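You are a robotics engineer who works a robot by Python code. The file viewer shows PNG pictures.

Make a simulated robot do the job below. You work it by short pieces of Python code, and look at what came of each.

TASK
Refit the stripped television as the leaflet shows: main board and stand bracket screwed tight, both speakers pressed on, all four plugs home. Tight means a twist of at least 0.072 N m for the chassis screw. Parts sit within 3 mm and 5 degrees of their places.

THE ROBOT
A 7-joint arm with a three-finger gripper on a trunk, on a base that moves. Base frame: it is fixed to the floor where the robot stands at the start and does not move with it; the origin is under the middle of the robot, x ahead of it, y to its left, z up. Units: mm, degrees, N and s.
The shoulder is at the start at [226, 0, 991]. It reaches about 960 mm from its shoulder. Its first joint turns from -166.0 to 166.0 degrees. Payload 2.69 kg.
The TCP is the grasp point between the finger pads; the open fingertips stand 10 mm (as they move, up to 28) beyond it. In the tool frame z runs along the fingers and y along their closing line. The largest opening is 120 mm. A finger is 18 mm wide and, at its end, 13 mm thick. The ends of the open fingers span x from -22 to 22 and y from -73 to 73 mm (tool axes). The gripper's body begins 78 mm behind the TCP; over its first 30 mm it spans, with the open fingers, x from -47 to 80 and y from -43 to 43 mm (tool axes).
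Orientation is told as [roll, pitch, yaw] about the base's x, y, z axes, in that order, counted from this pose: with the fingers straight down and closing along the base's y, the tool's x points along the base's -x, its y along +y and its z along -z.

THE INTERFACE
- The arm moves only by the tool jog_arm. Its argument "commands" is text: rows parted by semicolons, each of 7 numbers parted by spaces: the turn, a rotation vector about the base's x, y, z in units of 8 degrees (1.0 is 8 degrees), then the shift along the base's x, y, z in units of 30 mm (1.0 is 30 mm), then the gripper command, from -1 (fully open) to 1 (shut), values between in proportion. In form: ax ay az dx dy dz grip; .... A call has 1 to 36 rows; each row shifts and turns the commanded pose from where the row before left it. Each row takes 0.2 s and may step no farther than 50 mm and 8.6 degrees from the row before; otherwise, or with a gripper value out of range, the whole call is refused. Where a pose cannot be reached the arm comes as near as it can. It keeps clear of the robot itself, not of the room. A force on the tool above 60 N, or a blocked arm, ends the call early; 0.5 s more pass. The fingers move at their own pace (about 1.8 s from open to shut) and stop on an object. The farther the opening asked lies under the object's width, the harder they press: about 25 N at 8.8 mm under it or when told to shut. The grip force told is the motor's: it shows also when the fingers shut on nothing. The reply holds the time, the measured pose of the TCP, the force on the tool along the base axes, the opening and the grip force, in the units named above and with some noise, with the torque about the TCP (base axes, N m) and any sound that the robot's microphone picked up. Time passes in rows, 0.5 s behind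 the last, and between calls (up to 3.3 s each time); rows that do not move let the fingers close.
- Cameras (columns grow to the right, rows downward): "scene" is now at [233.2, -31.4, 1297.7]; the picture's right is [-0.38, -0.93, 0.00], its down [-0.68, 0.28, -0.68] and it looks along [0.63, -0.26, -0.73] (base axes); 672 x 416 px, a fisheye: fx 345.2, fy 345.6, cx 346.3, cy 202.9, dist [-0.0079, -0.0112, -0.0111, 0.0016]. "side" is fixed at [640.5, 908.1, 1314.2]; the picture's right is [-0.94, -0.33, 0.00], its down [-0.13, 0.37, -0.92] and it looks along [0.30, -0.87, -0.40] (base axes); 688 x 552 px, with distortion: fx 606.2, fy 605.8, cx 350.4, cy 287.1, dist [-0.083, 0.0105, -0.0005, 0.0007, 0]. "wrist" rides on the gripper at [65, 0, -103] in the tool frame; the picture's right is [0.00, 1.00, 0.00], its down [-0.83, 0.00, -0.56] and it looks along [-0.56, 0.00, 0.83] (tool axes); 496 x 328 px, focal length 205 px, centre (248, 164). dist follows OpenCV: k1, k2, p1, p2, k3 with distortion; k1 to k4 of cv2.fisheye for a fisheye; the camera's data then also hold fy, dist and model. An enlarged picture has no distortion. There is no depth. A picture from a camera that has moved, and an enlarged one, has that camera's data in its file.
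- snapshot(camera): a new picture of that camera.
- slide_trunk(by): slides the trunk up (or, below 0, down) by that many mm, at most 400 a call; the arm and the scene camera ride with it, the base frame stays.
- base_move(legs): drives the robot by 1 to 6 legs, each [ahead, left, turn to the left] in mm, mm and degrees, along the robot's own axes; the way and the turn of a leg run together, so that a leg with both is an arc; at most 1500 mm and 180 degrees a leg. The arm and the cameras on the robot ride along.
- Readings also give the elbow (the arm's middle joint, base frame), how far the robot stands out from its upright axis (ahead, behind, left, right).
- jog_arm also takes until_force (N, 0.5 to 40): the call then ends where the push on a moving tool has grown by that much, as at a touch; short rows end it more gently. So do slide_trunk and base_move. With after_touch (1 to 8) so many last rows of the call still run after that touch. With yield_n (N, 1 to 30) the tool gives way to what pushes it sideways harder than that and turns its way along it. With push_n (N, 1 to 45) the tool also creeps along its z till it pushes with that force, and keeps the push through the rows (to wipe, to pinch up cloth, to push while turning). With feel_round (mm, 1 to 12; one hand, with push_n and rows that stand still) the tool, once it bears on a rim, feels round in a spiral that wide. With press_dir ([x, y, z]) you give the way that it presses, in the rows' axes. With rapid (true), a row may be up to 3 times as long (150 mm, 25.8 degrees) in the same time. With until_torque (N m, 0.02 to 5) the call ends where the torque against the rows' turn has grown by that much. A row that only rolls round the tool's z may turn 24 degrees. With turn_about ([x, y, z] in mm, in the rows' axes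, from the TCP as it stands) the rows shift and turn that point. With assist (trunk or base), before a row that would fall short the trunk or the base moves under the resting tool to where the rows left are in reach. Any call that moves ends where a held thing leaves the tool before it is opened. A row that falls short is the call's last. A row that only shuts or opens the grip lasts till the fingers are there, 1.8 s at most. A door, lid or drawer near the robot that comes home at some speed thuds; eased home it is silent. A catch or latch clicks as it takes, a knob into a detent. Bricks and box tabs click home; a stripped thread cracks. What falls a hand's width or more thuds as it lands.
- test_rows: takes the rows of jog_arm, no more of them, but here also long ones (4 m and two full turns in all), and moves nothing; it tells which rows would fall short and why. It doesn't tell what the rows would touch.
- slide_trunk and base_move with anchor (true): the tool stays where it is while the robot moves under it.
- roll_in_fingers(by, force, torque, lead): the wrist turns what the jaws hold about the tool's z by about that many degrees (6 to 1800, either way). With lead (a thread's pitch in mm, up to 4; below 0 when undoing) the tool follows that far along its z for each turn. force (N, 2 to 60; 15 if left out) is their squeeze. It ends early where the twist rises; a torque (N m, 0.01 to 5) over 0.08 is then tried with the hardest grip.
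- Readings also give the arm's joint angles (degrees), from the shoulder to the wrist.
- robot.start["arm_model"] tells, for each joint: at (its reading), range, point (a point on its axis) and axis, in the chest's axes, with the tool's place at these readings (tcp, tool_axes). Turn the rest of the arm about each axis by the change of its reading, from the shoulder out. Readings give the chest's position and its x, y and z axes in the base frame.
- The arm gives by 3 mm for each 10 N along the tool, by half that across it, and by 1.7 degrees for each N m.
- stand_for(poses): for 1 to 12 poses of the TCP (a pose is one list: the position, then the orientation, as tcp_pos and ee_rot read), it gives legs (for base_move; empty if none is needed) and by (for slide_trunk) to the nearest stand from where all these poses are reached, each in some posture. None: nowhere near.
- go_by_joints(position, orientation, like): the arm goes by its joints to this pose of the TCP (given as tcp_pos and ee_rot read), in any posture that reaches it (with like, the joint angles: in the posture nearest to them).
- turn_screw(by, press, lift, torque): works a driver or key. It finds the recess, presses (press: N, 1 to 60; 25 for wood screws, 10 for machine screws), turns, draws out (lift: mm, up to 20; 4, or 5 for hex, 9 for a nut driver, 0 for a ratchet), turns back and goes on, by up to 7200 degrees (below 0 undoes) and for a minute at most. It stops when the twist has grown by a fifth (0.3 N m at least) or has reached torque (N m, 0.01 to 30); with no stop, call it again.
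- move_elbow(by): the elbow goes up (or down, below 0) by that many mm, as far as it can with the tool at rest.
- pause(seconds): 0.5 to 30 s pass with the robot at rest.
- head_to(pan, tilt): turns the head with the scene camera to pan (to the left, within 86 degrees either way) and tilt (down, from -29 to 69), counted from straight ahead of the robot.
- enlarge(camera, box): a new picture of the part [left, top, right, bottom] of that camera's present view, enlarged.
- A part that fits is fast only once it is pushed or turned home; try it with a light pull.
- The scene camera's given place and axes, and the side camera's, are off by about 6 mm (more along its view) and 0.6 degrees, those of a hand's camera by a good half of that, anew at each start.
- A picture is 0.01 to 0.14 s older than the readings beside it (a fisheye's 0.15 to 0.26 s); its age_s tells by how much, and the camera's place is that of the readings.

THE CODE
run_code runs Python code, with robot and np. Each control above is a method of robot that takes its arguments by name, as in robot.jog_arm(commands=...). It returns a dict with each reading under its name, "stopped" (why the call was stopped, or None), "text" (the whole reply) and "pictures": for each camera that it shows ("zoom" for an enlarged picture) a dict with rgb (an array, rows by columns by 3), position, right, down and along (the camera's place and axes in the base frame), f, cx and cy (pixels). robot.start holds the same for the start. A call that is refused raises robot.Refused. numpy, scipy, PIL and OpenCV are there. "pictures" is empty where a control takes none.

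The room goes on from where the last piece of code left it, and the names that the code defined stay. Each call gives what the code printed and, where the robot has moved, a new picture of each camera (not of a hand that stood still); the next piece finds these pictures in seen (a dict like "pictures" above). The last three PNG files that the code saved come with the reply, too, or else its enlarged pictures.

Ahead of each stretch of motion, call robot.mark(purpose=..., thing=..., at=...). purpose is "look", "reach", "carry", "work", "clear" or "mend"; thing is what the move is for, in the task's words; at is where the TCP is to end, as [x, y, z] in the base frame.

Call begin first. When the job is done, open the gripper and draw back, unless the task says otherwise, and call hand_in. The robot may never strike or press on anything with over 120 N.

Request:
begin()

```text
The code runs in /workdir/runs/start0.
time: 0.0
tcp_pos: [438.8, 236.3, 1074.2]
ee_rot: [0.0, 0.0, -0.1]
wrist_force: [0.0, 0.2, 0.4]
ft_torque: [0.05, -0.01, 0.0]
gripper_width: 120.0
grasp_force: 0.0
joint angles: [16.2, 111.1, -49.2, 114.4, -50.6, 113.9, -65.1]
elbow: [550.5, -67.8, 1143.8]
trunk travel left (down, up): [-568.0, 45.0]
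robot x, y, heading: [1.2, -1.3, -0.0]
stands out: [624.0, 306.0, 318.0, 306.0]
chest position: [125.0, 0.8, 990.6]
chest axes: [[1.0, 0.0, 0.0], [0.0, 1.0, 0.0], [0.0, 0.0, 1.0]]
head pan, tilt: [-22.1, 47.3]
at 0 s; pictures: scene, wrist, side
```

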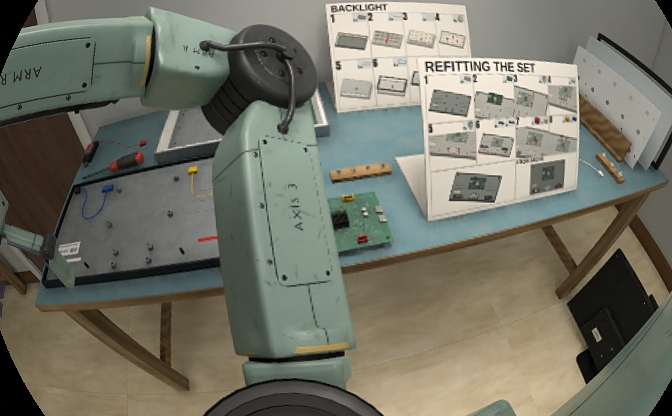

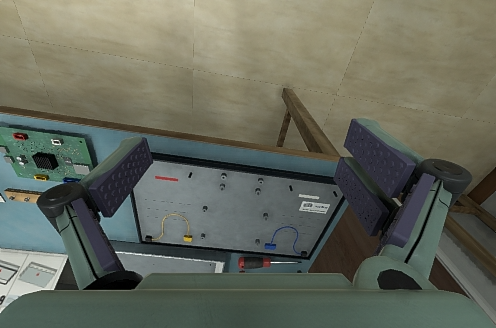

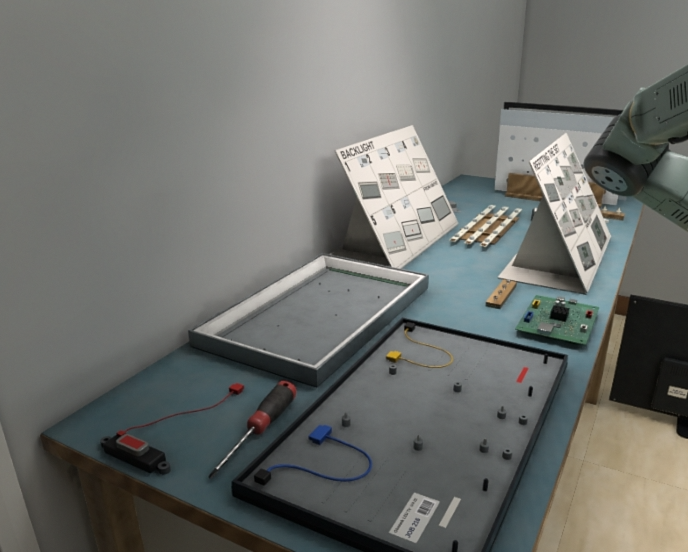

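```python
r=robot.enlarge(camera="scene", box=[410,50,590,225])
print(r['text'])
print(robot.start.keys())
print(robot.start['arm_model'])
print({k:(v if k!='rgb' else v.shape) for k,v in r['pictures']['zoom'].items()})
```

```text
2.53 times; it has an f, cx and cy of its own
dict_keys(['stopped', 'text', 'time', 'tcp_pos', 'ee_rot', 'wrist_force', 'ft_torque', 'gripper_width', 'grasp_force', 'joint angles', 'elbow', 'trunk travel left (down, up)', 'robot x, y, heading', 'stands out', 'chest position', 'chest axes', 'head pan, tilt', 'pictures', 'arm_model'])
{'at': [16.21, 111.14, -49.15, 114.44, -50.57, 113.94, -65.11], 'range': [[-164.0, 164.0], [-66.0, 124.0], [-147.0, 147.0], [2.0, 147.0], [-164.0, 164.0], [-115.0, 115.0], [-172.0, 172.0]], 'point': [[100.0, 0.0, 100.0], [100.0, 0.0, 0.0], [196.7, -28.1, 38.9], [421.9, -65.8, 151.3], [406.1, 32.9, 218.6], [312.0, 235.9, 318.0], [312.0, 235.9, 248.0]], 'axis': [[0.0, 0.0, -1.0], [-0.2791, -0.9603, 0.0], [0.8957, -0.2603, 0.3606], [-0.4445, -0.5519, 0.7056], [-0.3846, 0.8289, 0.4061], [-0.9072, -0.4207, -0.0004], [0.0002, 0.0005, -1.0]], 'slides': [False, False, False, False, False, False, False], 'tcp': [312.0, 236.0, 82.6], 'tool_axes': [[-1.0, 0.0002, -0.0002], [0.0002, 1.0, 0.0005], [0.0002, 0.0005, -1.0]]}
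{'position': array([ 233.2,  -31.4, 1297.7]), 'right': array([-0.3766, -0.9264,  0.    ]), 'down': array([-0.6807,  0.2767, -0.6783]), 'along': array([ 0.6283, -0.2554, -0.7348]), 'f': 873.0, 'cx': -163.2, 'cy': 563.4, 'age_s': 0.211, 'rgb': (672, 672, 3)}
at 0 s; pictures: 002_zoom.png
```

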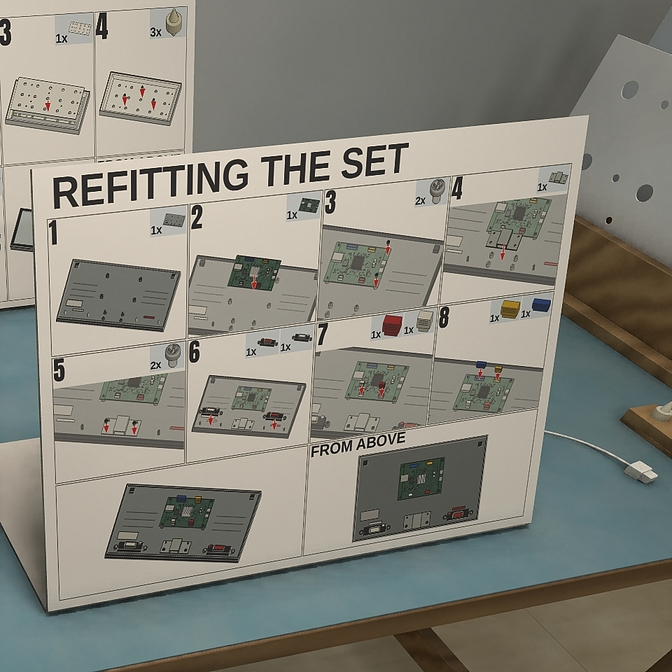

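```python
from PIL import Image
import cv2
def Z(cam,box,name=None):
    r=robot.enlarge(camera=cam, box=list(box))
    p=r['pictures']['zoom']
    if name: Image.fromarray(p['rgb']).save(name)
    return p
a=Z('scene',[465,70,525,130],'a.png')
b=Z('scene',[515,65,580,125],'b.png')
c=Z('scene',[515,145,580,205],'c.png')
```

```text
at 0 s; pictures: a.png, b.png, c.png
```

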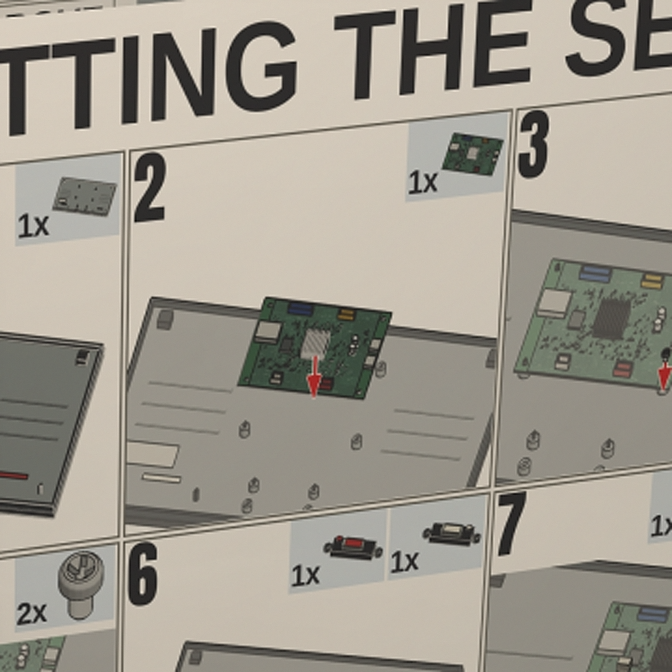

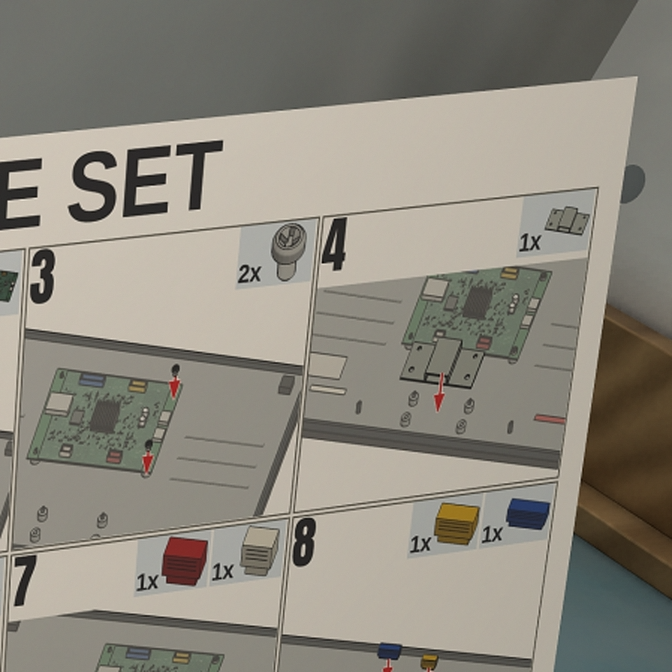

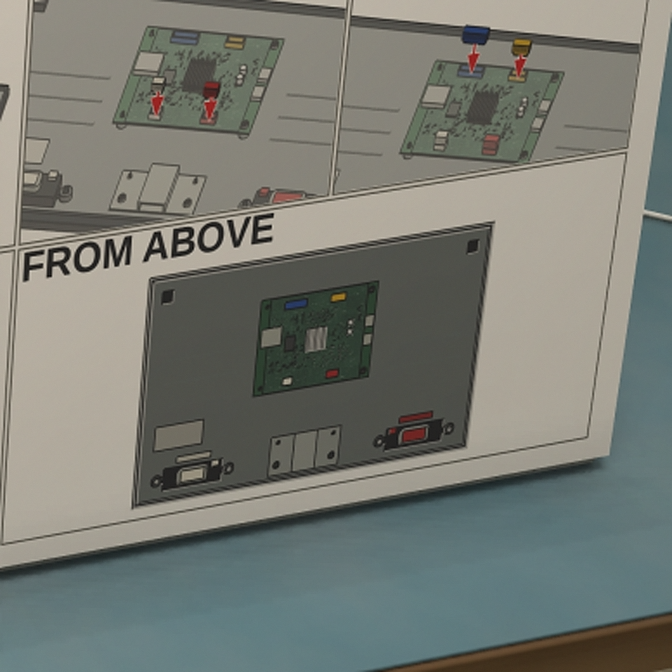

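```python
a=Z('scene',[420,115,480,175],'a.png')
b=Z('scene',[470,110,530,170],'b.png')
c=Z('scene',[515,108,580,168],'c.png')
```

```text
at 0 s; pictures: a.png, b.png, c.png
```

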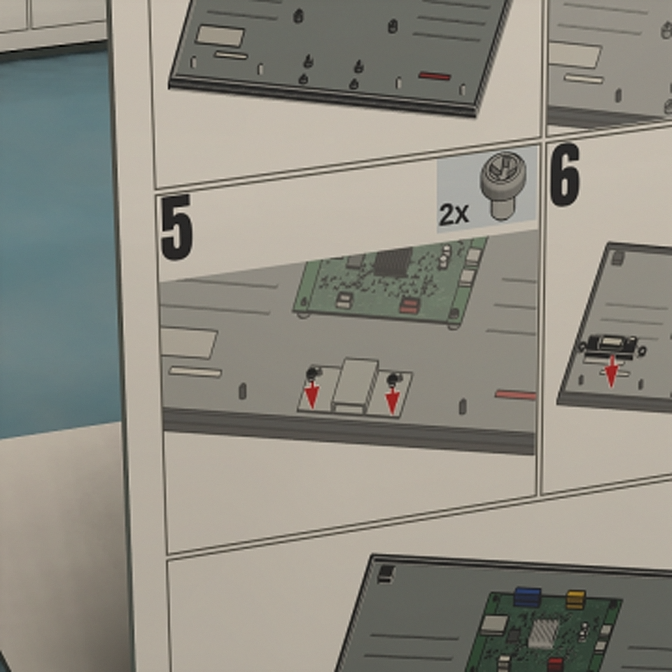

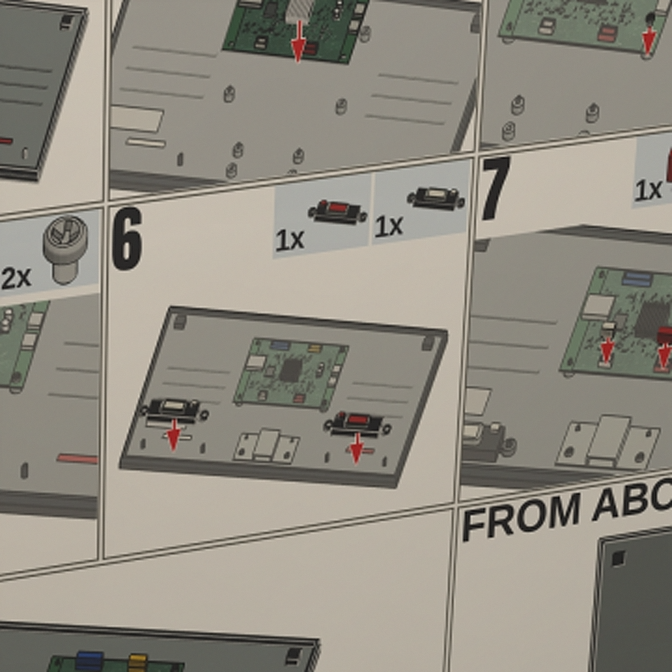

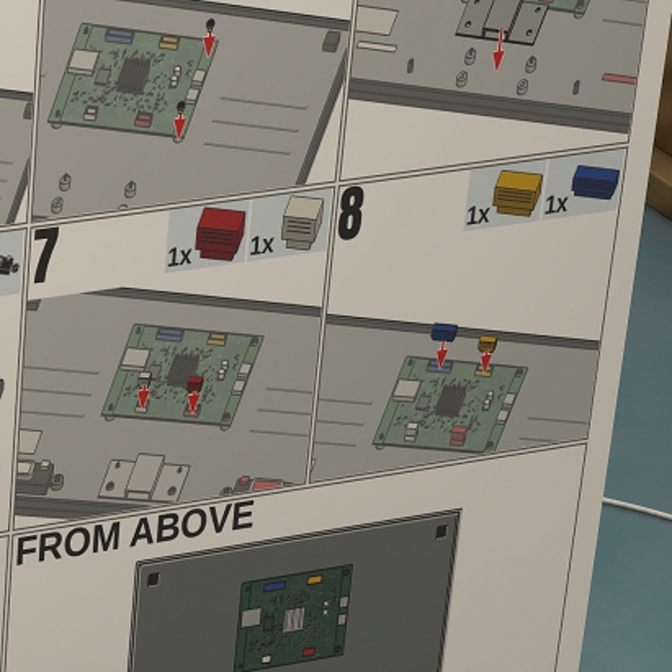

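```python
a=Z('side',[470,250,630,380],'a.png')
b=Z('side',[80,350,330,510],'b.png')
c=Z('side',[440,90,680,260],'c.png')
```

```text
at 0 s; pictures: a.png, b.png, c.png
```

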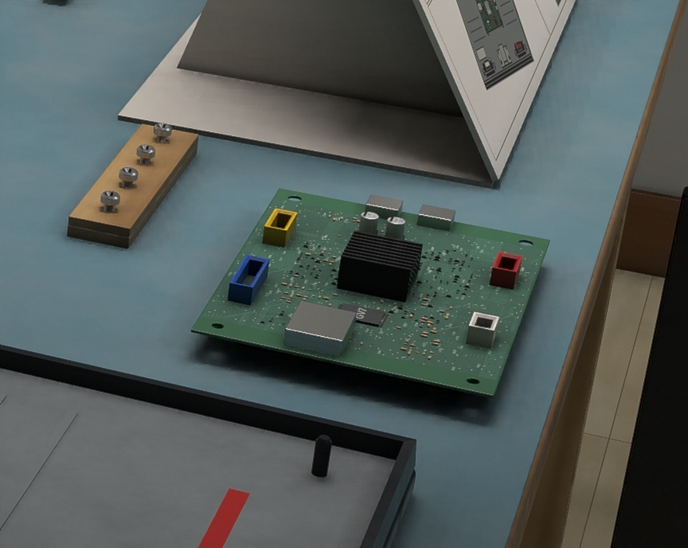

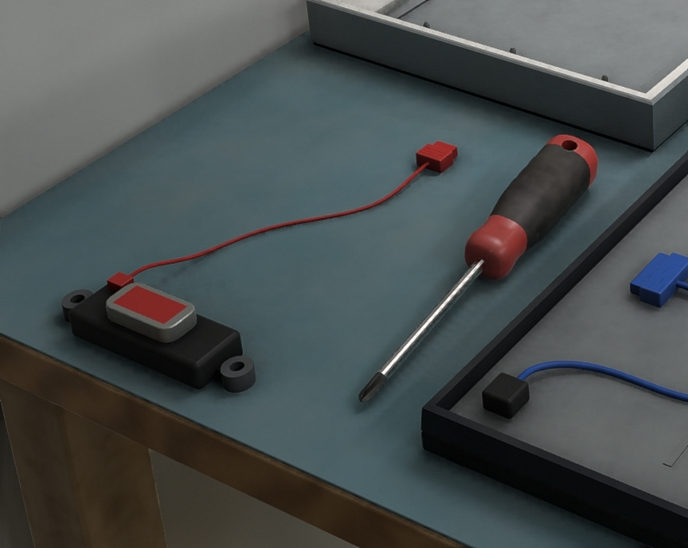

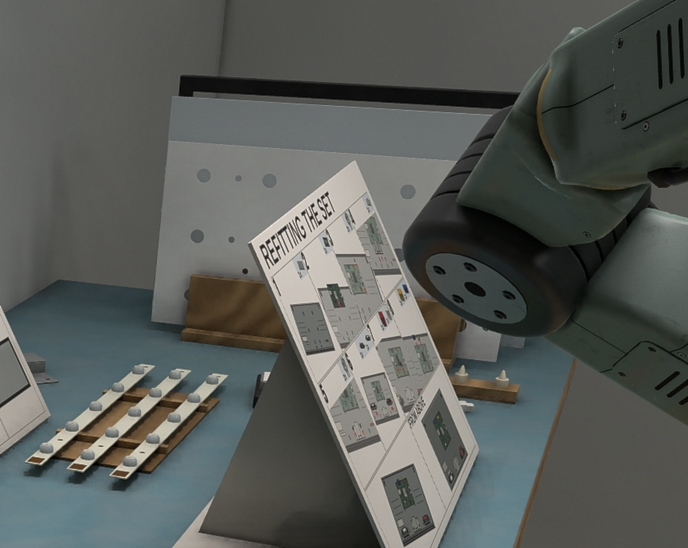

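```python
a=Z('scene',[320,150,420,260],'a.png')
b=Z('scene',[560,90,672,220],'b.png')
c=Z('scene',[40,120,230,300],'c.png')
```

```text
at 0 s; pictures: a.png, b.png, c.png
```

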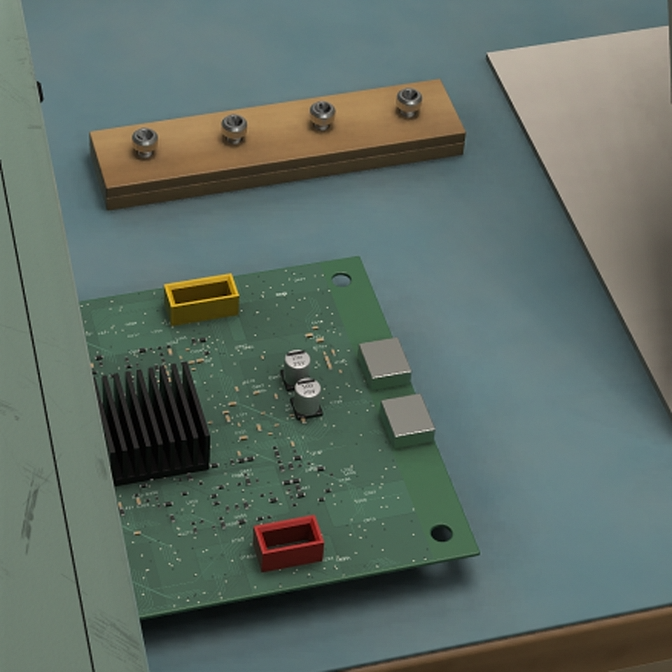

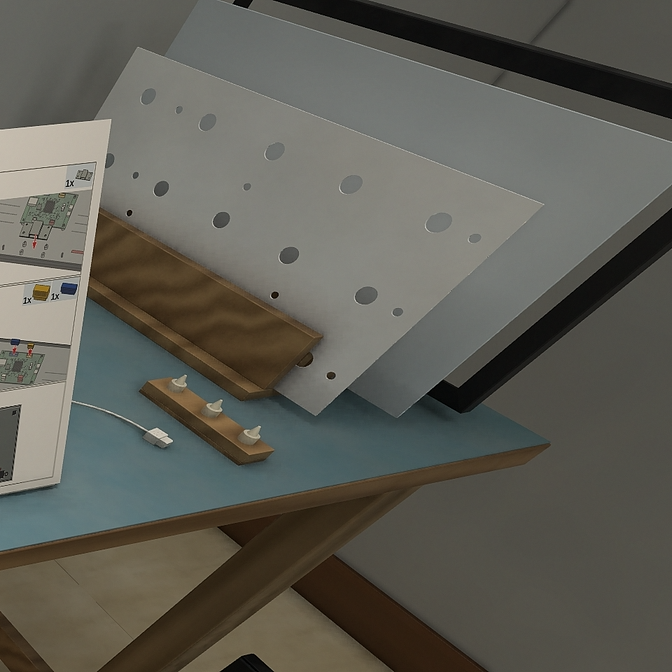

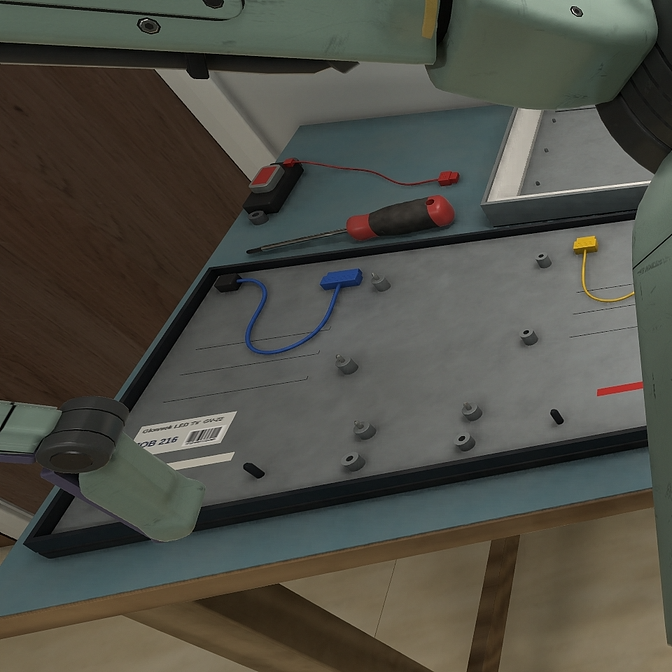

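```python
a=Z('side',[420,165,540,260],'a.png')
b=Z('side',[510,170,630,266],'b.png')
c=Z('scene',[320,0,480,130],'c.png')
for k,p in robot.start['pictures'].items():
    print(k,{kk:(v if kk!='rgb' else v.shape) for kk,v in p.items()})
```

```text
scene {'position': array([ 233.2,  -31.4, 1297.7]), 'right': array([-0.3766, -0.9264,  0.    ]), 'down': array([-0.6807,  0.2767, -0.6783]), 'along': array([ 0.6283, -0.2554, -0.7348]), 'f': 345.2, 'cx': 346.3, 'cy': 202.9, 'fy': 345.6, 'dist': array([-0.0079, -0.0112, -0.0111,  0.0016]), 'model': 'fisheye', 'age_s': 0.211, 'rgb': (416, 672, 3)}
wrist {'position': array([ 373.1,  234.7, 1177.1]), 'right': array([-0.0042,  1.    ,  0.002 ]), 'down': array([0.831 , 0.0024, 0.5563]), 'along': array([ 0.5563,  0.004 , -0.831 ]), 'f': 204.6, 'cx': 248.0, 'cy': 164.0, 'age_s': 0.049, 'rgb': (328, 496, 3)}
side {'position': array([ 640.5,  908.1, 1314.2]), 'right': array([-0.9445, -0.3286,  0.    ]), 'down': array([-0.13  ,  0.3738, -0.9184]), 'along': array([ 0.3018, -0.8674, -0.3958]), 'f': 606.2, 'cx': 350.4, 'cy': 287.1, 'fy': 605.8, 'dist': array([-0.083 ,  0.0105, -0.0005,  0.0007,  0.    ]), 'model': 'radial', 'age_s': 0.086, 'rgb': (552, 688, 3)}
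at 0 s; pictures: a.png, b.png, c.png
```

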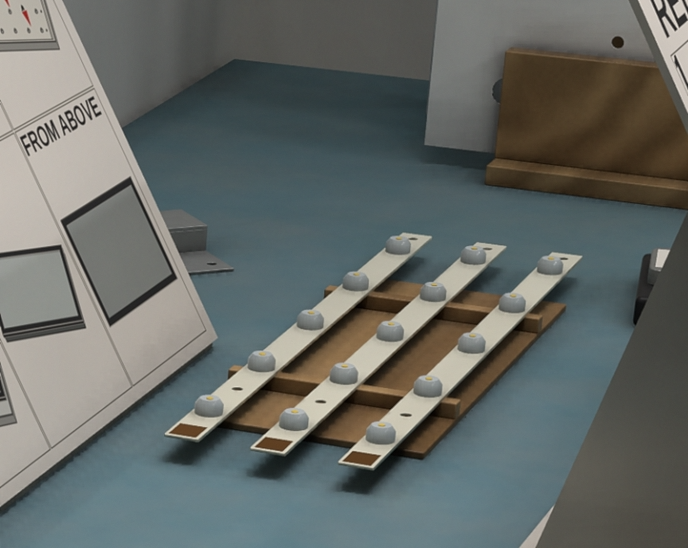

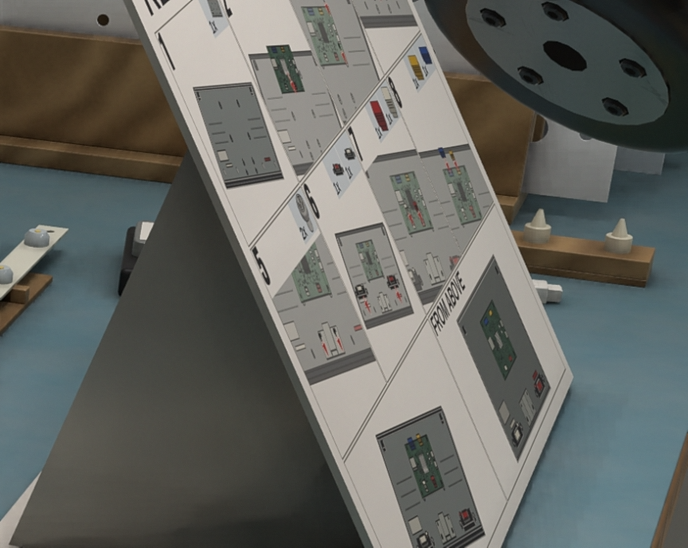

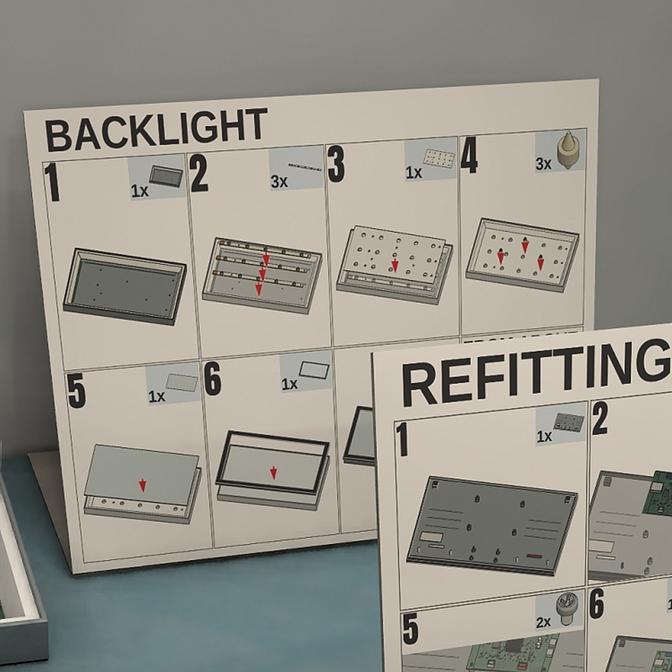

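```python
import numpy as np, cv2, pickle, os
from PIL import Image, ImageDraw
from scipy.spatial.transform import Rotation as Rot
from scipy.optimize import least_squares
np.set_printoptions(precision=2, suppress=True, linewidth=160)
def camR(p):
    M=np.array([p['right'],p['down'],p['along']],float)
    U,S,Vt=np.linalg.svd(M); return U@Vt
def ray(p,u,v):
    f=p['f']; fy=p.get('fy',f)
    K=np.array([[f,0,p['cx']],[0,fy,p['cy']],[0,0,1.]])
    pt=np.array([[[u,v]]],float)
    if p.get('model')=='fisheye':
        x,y=cv2.fisheye.undistortPoints(pt,K,np.array(p['dist'],float)).ravel()
    elif p.get('model')=='radial':
        x,y=cv2.undistortPoints(pt,K,np.array(p['dist'],float)).ravel()
    else:
        x,y=(u-p['cx'])/f,(v-p['cy'])/fy
    d=camR(p).T@np.array([x,y,1.]); return np.array(p['position'],float),d/np.linalg.norm(d)
def proj(p,X):
    X=np.atleast_2d(np.array(X,float))
    c=(X-p['position'])@camR(p).T
    f=p['f']; fy=p.get('fy',f)
    K=np.array([[f,0,p['cx']],[0,fy,p['cy']],[0,0,1.]])
    if p.get('model')=='fisheye':
        uv=cv2.fisheye.projectPoints(c.reshape(-1,1,3),np.zeros(3),np.zeros(3),K,np.array(p['dist'],float))[0].reshape(-1,2)
    elif p.get('model')=='radial':
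        uv=cv2.projectPoints(c.reshape(-1,1,3),np.zeros(3),np.zeros(3),K,np.array(p['dist'],float))[0].reshape(-1,2)
    else:
        uv=np.c_[p['cx']+f*c[:,0]/c[:,2],p['cy']+fy*c[:,1]/c[:,2]]
    return uv if len(uv)>1 else uv[0]
def onz(p,u,v,z):
    o,d=ray(p,u,v); return o+d*(z-o[2])/d[2]
def tri(*obs):
    A=np.zeros((3,3)); b=np.zeros(3); rs=[]
    for p,u,v in obs:
        o,d=ray(p,u,v); M=np.eye(3)-np.outer(d,d); A+=M; b+=M@o; rs.append((o,M))
    X=np.linalg.solve(A,b)
    return X,[round(float(np.linalg.norm(M@(X-o))),2) for o,M in rs]
PICS={}
def Z(cam,box,name=None):
    r=robot.enlarge(camera=cam, box=[int(round(x)) for x in box])
    p=r['pictures']['zoom']
    if name:
        Image.fromarray(p['rgb']).save(name+'.png'); PICS[name]=p
    return p
Z('side',[330,360,560,544],'s1')
Z('scene',[85,170,205,290],'h1')
Z('wrist',[185,160,305,250],'w1')
for k in ['s1','h1','w1']: print(k,{kk:(v if kk!='rgb' else v.shape) for kk,v in PICS[k].items()})
```

```text
s1 {'position': array([ 640.5,  908.1, 1314.2]), 'right': array([-0.94, -0.33,  0.  ]), 'down': array([-0.13,  0.37, -0.92]), 'along': array([ 0.3 , -0.87, -0.4 ]), 'f': 1741.2, 'cx': 65.2, 'cy': -209.8, 'age_s': 0.086, 'rgb': (548, 688, 3)}
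h1 {'position': array([ 233.2,  -31.4, 1297.7]), 'right': array([-0.38, -0.93,  0.  ]), 'down': array([-0.68,  0.28, -0.68]), 'along': array([ 0.63, -0.26, -0.73]), 'f': 1206.2, 'cx': 1197.3, 'cy': 209.5, 'age_s': 0.211, 'rgb': (672, 672, 3)}
w1 {'position': array([ 373.1,  234.7, 1177.1]), 'right': array([-0.,  1.,  0.]), 'down': array([0.83, 0.  , 0.56]), 'along': array([ 0.56,  0.  , -0.83]), 'f': 745.7, 'cx': 258.9, 'cy': 14.6, 'age_s': 0.049, 'rgb': (328, 496, 3)}
at 0 s; pictures: s1.png, h1.png, w1.png
```

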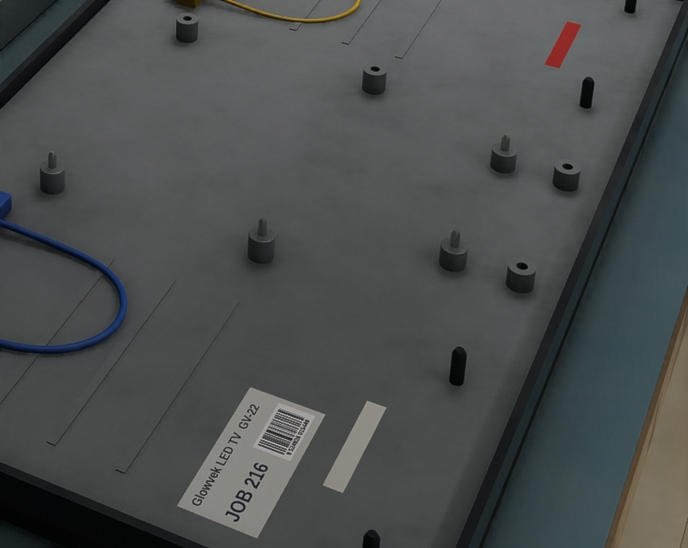

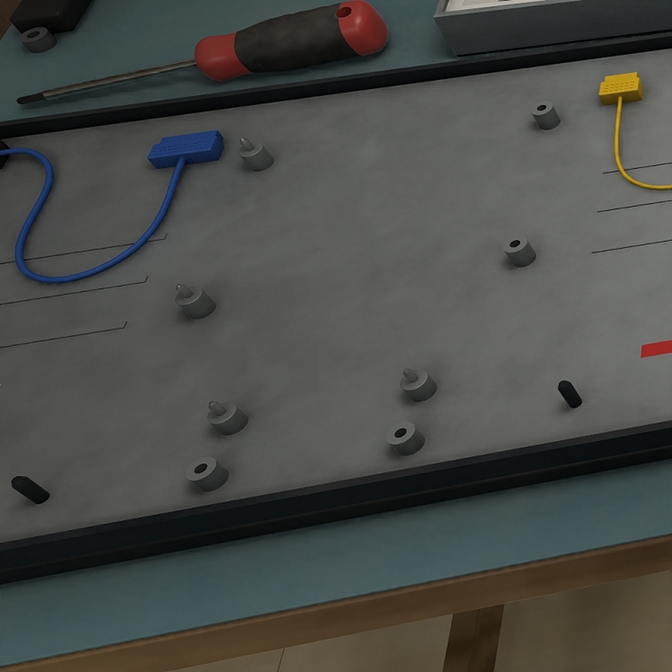

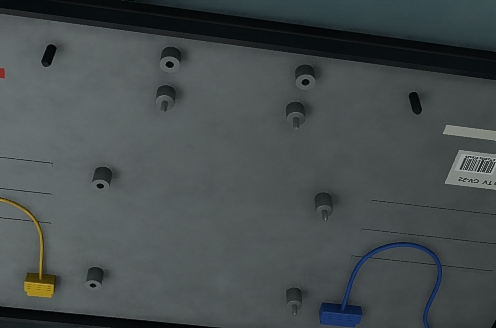

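```python
s1,h1,w1=PICS['s1'],PICS['h1'],PICS['w1']
F={
'B1':((188,15.5),(541,108),(93,285)),
'B2':((375,68),(515,244),(100.5,185.5)),
'K1':((567.5,166),(400.5,433),(169.5,64.5)),
'K2':((521.5,265.5),(201,468.5),(305.5,82)),
'P1tip':((51,152),(243,138),(295,315)),
'P2tip':((262,219),(179,285),(326,220)),
'Q1tip':((506,136),(407,370),(163,111)),
'Q2tip':((455.5,231),(212,402),(297,127)),
}
for k,(a,b,c) in F.items():
    print(k,tri((s1,*a),(h1,*b),(w1,*c)), tri((s1,*a),(h1,*b))[0], tri((s1,*a),(w1,*c))[0], tri((h1,*b),(w1,*c))[0])
S0=robot.start['pictures']
for nm,uv in dict(bracket=(448,205),wspk=(535,215),wplug=(607,222),board=(558,322),rspk=(135,457),rplug=(237,390),drv_end=(286,392),drv_tip=(210,478),tabNL=(42,432),tabFR=(460,177),leafA=(586,293),leafB=(610,238),leafC=(499,277),leaf2A=(393,270),leaf2B=(457,222)).items():
    print(nm,onz(S0['side'],*uv,760))
```

```text
B1 (array([843.26, 119.65, 833.19]), [1.66, 3.29, 3.99]) [843.75 122.82 833.8 ] [846.27 114.83 829.75] [828.68 119.35 843.72]
B2 (array([740.  , 136.28, 832.24]), [1.52, 2.81, 3.47]) [740.59 139.13 832.5 ] [742.01 132.26 829.03] [729.52 135.64 841.89]
K1 (array([640.87, 187.34, 830.11]), [1.47, 2.62, 3.21]) [641.38 190.11 830.26] [642.11 184.09 827.06] [632.96 185.59 839.9 ]
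K2 (array([654.2 , 267.78, 829.64]), [1.34, 2.91, 3.37]) [654.47 270.79 830.24] [655.34 264.97 826.69] [644.1  263.36 841.77]
P1tip (array([869.23, 268.61, 839.48]), [1.59, 3.53, 4.2]) [868.96 272.07 840.46] [871.77 265.05 836.12] [850.76 263.35 852.83]
P2tip (array([764.84, 285.58, 839.31]), [1.36, 3.18, 3.67]) [764.86 288.75 840.22] [766.52 282.58 836.28] [750.38 280.15 852.11]
Q1tip (array([670.44, 182.43, 837.21]), [1.57, 2.67, 3.35]) [670.91 185.3  837.34] [671.82 179.09 834.17] [661.69 180.7  847.13]
Q2tip (array([683.72, 263.19, 837.17]), [1.37, 2.84, 3.26]) [684.06 266.1  837.88] [684.79 260.45 834.21] [673.38 259.07 848.52]
bracket [  981.95 -1078.76   760.  ]
wspk [  693.69 -1057.76   760.  ]
wplug [  472.03 -1058.81   760.  ]
board [ 600.65 -275.17  760.  ]
rspk [1151.24  367.79  760.  ]
rplug [1099.06  164.41  760.  ]
drv_end [1019.59  142.42  760.  ]
drv_tip [1028.16  368.7   760.  ]
tabNL [1321.55  370.32  760.  ]
tabFR [ 1014.61 -1510.71   760.  ]
leafA [ 543.37 -450.89  760.  ]
leafB [ 470.77 -893.04  760.  ]
leafC [ 744.49 -482.48  760.  ]
leaf2A [ 998.72 -442.08  760.  ]
leaf2B [ 919.11 -895.03  760.  ]
at 0 s; pictures: none, as the robot has not moved
```

```python
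Z('side',[485,265,605,361],'s2')
Z('scene',[325,155,405,255],'h2')
Z('wrist',[0,118,140,210],'w2')
```

```text
at 0 s; pictures: s2.png, h2.png, w2.png
```

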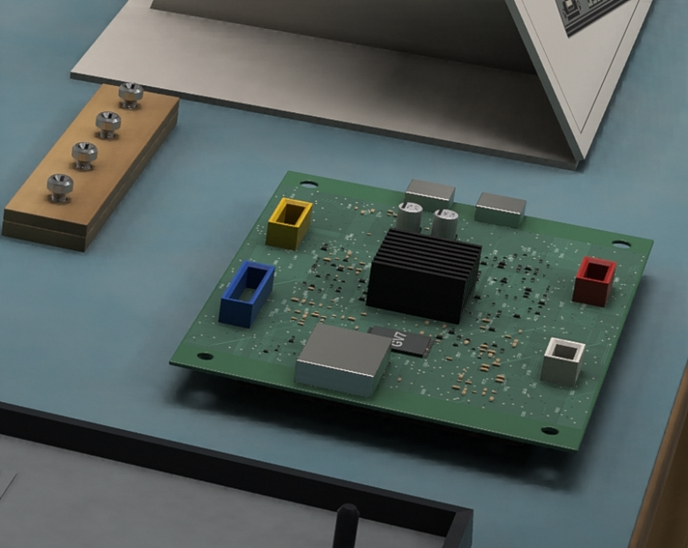

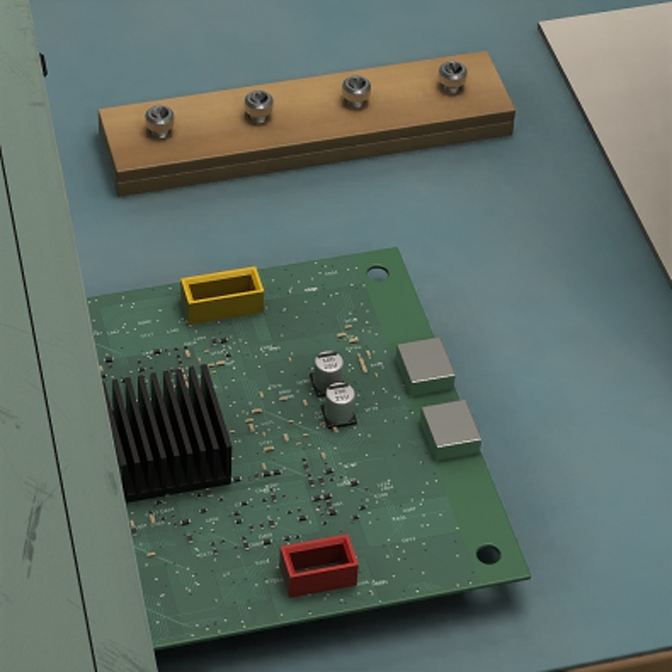

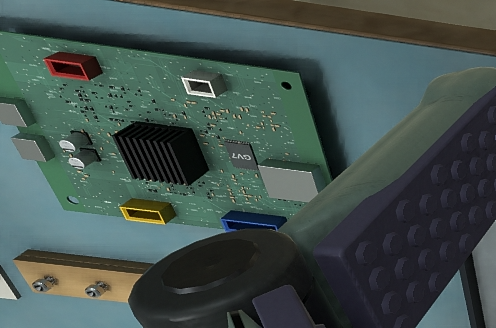

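```python
s2,h2,w2=PICS['s2'],PICS['h2'],PICS['w2']
F2={
'H1':((309.5,184),(377.5,273),(74,200)),
'H2':((621.5,243),(488.5,554.5),None),
'H3':((205,356),None,None),
'H4':((550,431),None,(286.5,85.5)),
'c1':((289,171),(398,247),None),
'c2':((654,239),(531,577),None),
'sc1':((60,180),(159,114),None),
'sc2':((84,147),(258,98),None),
'sc3':((108,118),(356,84),(94,292)),
'sc4':((131,89),(453,70),(41,286)),
'hs_FR':((387,230),(210,365),(137,179)),
'hs_NR':((482,246),(231,447),(111,134)),
'leafC':((71,72),(538,22),None),
}
for k,(a,b,c) in F2.items():
    obs=[(p,*uv) for p,uv in ((s2,a),(h2,b),(w2,c)) if uv]
    if len(obs)>1: print(k,tri(*obs), tri(*obs[:2])[0])
for nm,uv in dict(bracket=(448,205),wspk=(535,215),wplug=(607,222),board=(558,322),rspk=(135,457),rplug=(237,390),drv_end=(286,392),drv_tip=(210,478),tabNL=(42,432),tabFR=(460,177),leafA=(586,293),leafB=(610,238),leafC=(499,277),leaf2A=(393,270),leaf2B=(457,222)).items():
    print(nm,onz(S0['side'],*uv,810))
print('leaftopL',tri((S0['side'],530,163),(S0['scene'],419,57)))
print('leaftopR',tri((S0['side'],565,133),(S0['scene'],578,64)))
print('leaf2topL',tri((S0['side'],336,150),(S0['scene'],325,4)))
print('leaf2topR',tri((S0['side'],413,125),(S0['scene'],466,5)))
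```

```text
H1 (array([ 641.52, -252.07,  819.9 ]), [2.08, 1.95, 3.2]) [ 642.94 -250.85  819.14]
H2 (array([ 539.36, -234.44,  819.43]), [0.88, 0.88]) [ 539.36 -234.44  819.43]
H4 (array([563.29, -94.73, 814.96]), [0.34, 0.34]) [563.29 -94.73 814.96]
c1 (array([ 650.55, -261.07,  818.8 ]), [0.86, 0.86]) [ 650.55 -261.07  818.8 ]
c2 (array([ 528.75, -241.32,  819.5 ]), [0.91, 0.91]) [ 528.75 -241.32  819.5 ]
sc1 (array([ 726.4 , -215.19,  823.5 ]), [0.89, 0.89]) [ 726.4  -215.19  823.5 ]
sc2 (array([ 721.51, -246.29,  823.9 ]), [1.05, 1.05]) [ 721.51 -246.29  823.9 ]
sc3 (array([ 714.66, -279.  ,  824.12]), [2.34, 2.37, 3.84]) [ 716.3  -277.37  823.51]
sc4 (array([ 709.32, -310.12,  824.16]), [2.49, 2.46, 4.02]) [ 711.07 -308.54  823.41]
hs_FR (array([ 615.3 , -188.34,  833.96]), [1.55, 1.49, 2.28]) [ 616.28 -187.38  833.35]
hs_NR (array([ 584.65, -182.43,  835.78]), [2.23, 1.94, 3.37]) [ 586.23 -181.11  834.92]
leafC (array([ 736.97, -353.96,  808.93]), [1.29, 1.29]) [ 736.97 -353.96  808.93]
bracket [ 951.14 -899.5   810.  ]
wspk [ 688.89 -880.4   810.  ]
wplug [ 487.23 -881.35  810.  ]
board [ 604.25 -168.42  810.  ]
rspk [1105.16  416.54  810.  ]
rplug [1057.69  231.51  810.  ]
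drv_end [985.39 211.5  810.  ]
drv_tip [993.18 417.37 810.  ]
tabNL [1260.11  418.84  810.  ]
tabFR [  980.86 -1292.48   810.  ]
leafA [ 552.13 -328.29  810.  ]
leafB [ 486.08 -730.54  810.  ]
leafC [ 735.11 -357.02  810.  ]
leaf2A [ 966.41 -320.26  810.  ]
leaf2B [ 893.98 -732.35  810.  ]
leaftopL (array([ 696.59, -353.63, 1066.32]), [1.08, 1.08])
leaftopR (array([ 633.7 , -766.59, 1066.59]), [2.07, 2.07])
leaf2topL (array([1102.28, -324.97, 1068.57]), [1.37, 1.37])
leaf2topR (array([1031.82, -736.35, 1068.64]), [1.94, 1.94])
at 0 s; pictures: none, as the robot has not moved
```

```python
Z('wrist',[310,105,490,245],'w3')
Z('wrist',[20,120,190,240],'w4')
Z('scene',[330,150,392,200],'h3')
```

```text
at 0 s; pictures: w3.png, w4.png, h3.png
```

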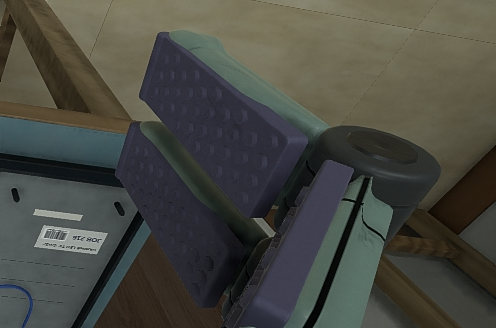

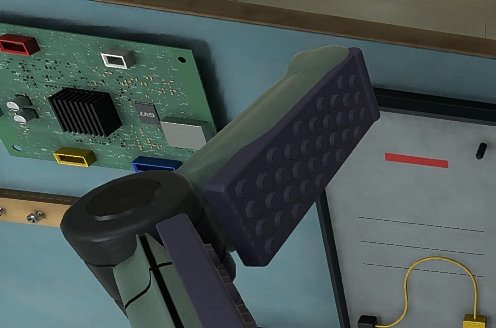

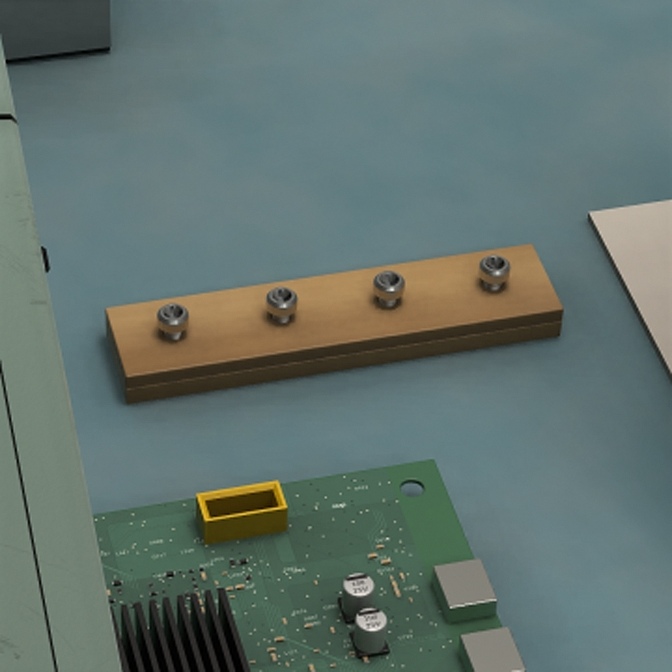

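```python
def toolcam(p):
    q=dict(p); q['position']=np.array([65,0,-103.]); a=np.arctan2(0.5563,0.831)
    q['right']=np.array([0,1.,0]); q['down']=np.array([-np.cos(a),0,-np.sin(a)]); q['along']=np.array([-np.sin(a),0,np.cos(a)]); return q
def onplane(p,u,v,n,c):
    o,d=ray(p,u,v); n=np.array(n,float); return o+d*(c-o@n)/(d@n)
t3=toolcam(PICS['w3']); t4=toolcam(PICS['w4'])
for uv in [(160,33),(139,96),(291,138),(255,217),(133,122),(115,174),(226,237),(203,307)]:
    print(uv,onplane(t3,*uv,[0,1,0],60))
for uv in [(358,48),(380,118),(225,184),(268,266)]:
    print(uv,onplane(t4,*uv,[0,1,0],-60))
h3=PICS['h3']
print(h3['f'])
a=onz(h3,157,318,822); b=onz(h3,189,318,822); print(np.linalg.norm(a-b))
Z('side',[484,272,524,312],'s3')
Z('scene',[350,160,376,184],'h4')
Z('side',[470,395,540,465],'s4')
```

```text
(160, 33) [21.1  60.    8.89]
(139, 96) [ 2.96 60.   10.  ]
(291, 138) [ 22.47  60.   -39.41]
(255, 217) [  6.38  60.   -40.43]
(133, 122) [-4.69 60.    9.12]
(115, 174) [-23.93  60.    10.54]
(226, 237) [ -2.29  60.   -36.75]
(203, 307) [-19.78  60.   -39.57]
(358, 48) [ 11.39 -60.     4.85]
(380, 118) [ -6.65 -60.     4.99]
(225, 184) [ 12.23 -60.   -40.77]
(268, 266) [ -4.91 -60.   -40.94]
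2506.8
9.00255877186541
at 0 s; pictures: s3.png, h4.png, s4.png
```

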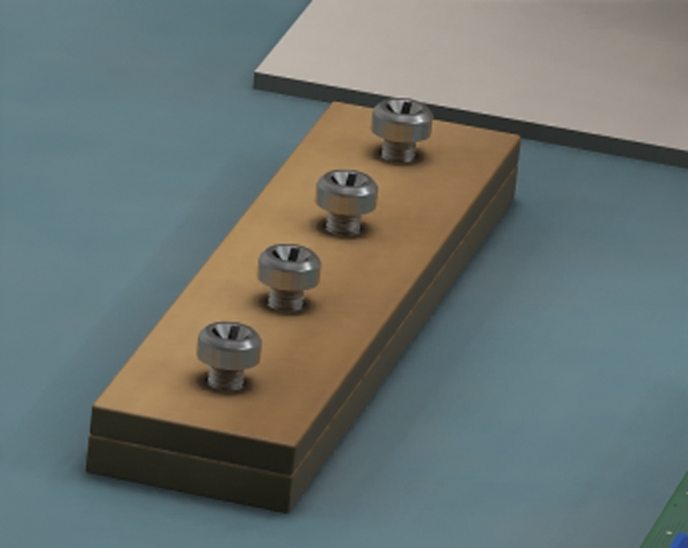

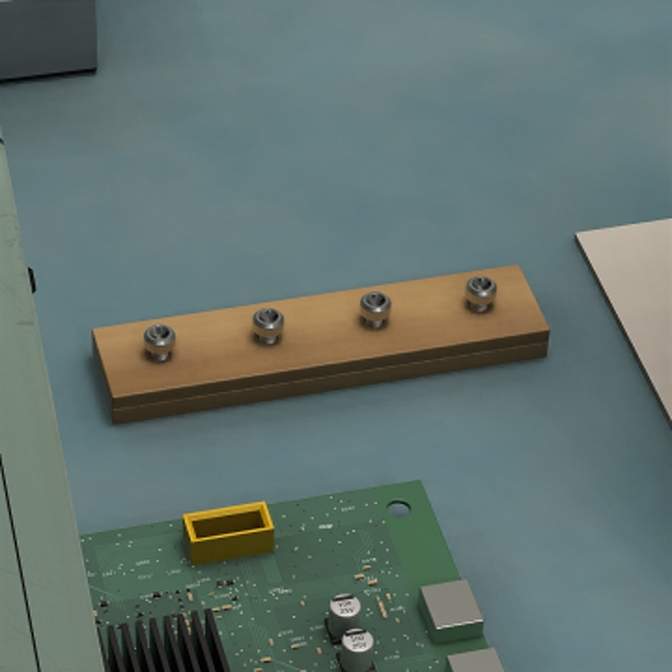

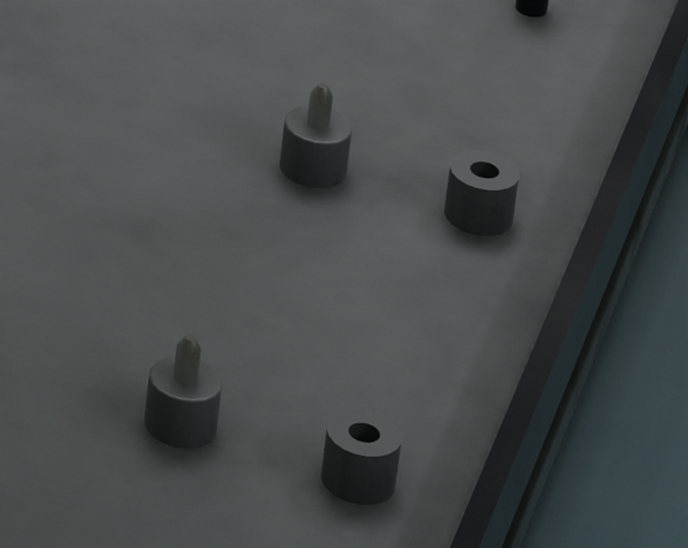

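```python
for i in range(3):
    r=robot.snapshot(camera='wrist')
    print({k:v for k,v in r.items() if k!='pictures'})
    p=r['pictures']['wrist']; print(p['position'].tolist(),p['right'].tolist(),p['along'].tolist())
sc=S0['scene']
for nm,uv,z in [('edgeL',(37,306),807),('edgeM',(220,288),807),('edgeM2',(345,265),807),('edgeR',(668,181),807),('legR foot',(562,298),0),('legL foot',(183,390),0),('cover1',(586,381),0),('cover2',(578,360),0)]:
    print(nm,onz(sc,*uv,z))
print('cover top corner',tri((S0['side'],631,295),(sc,618,250)))
print('cover lower corner',tri((S0['side'],610,399),(sc,567,303)))
print('sheet corner',tri((S0['side'],499,123),(sc,579,45)))
print('frame corner',tri((S0['side'],504,102),(sc,599,33)))
Z('scene',[520,200,672,416],'h5')
Z('side',[580,280,688,450],'s5')
```

```text
{'stopped': None, 'text': 'taken', 'taken': ''}
[373.1, 234.7, 1177.1] [-0.0042, 1.0, 0.002] [0.5563, 0.004, -0.831]
{'stopped': None, 'text': 'taken', 'taken': ''}
[373.1, 234.7, 1177.1] [-0.0042, 1.0, 0.002] [0.5563, 0.004, -0.831]
{'stopped': None, 'text': 'taken', 'taken': ''}
[373.1, 234.7, 1177.1] [-0.0042, 1.0, 0.002] [0.5563, 0.004, -0.831]
edgeL [624.85 508.24 807.  ]
edgeM [553.36  65.93 807.  ]
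edgeM2 [ 522.62 -146.7   807.  ]
edgeR [  350.88 -1199.77   807.  ]
legR foot [  395.16 -1195.17     0.  ]
legL foot [663.3  481.79   0.  ]
cover1 [   -8.85 -1044.97     0.  ]
cover2 [   99.85 -1067.74     0.  ]
cover top corner (array([  347.22, -1127.87,   494.23]), [4.53, 4.53])
cover lower corner (array([  350.5 , -1126.21,    84.45]), [0.68, 0.68])
sheet corner (array([  836.73, -1104.04,  1030.03]), [7.85, 7.85])
frame corner (array([  839.68, -1234.96,  1083.53]), [6.45, 6.45])
at 0 s; pictures: h5.png, s5.png
```

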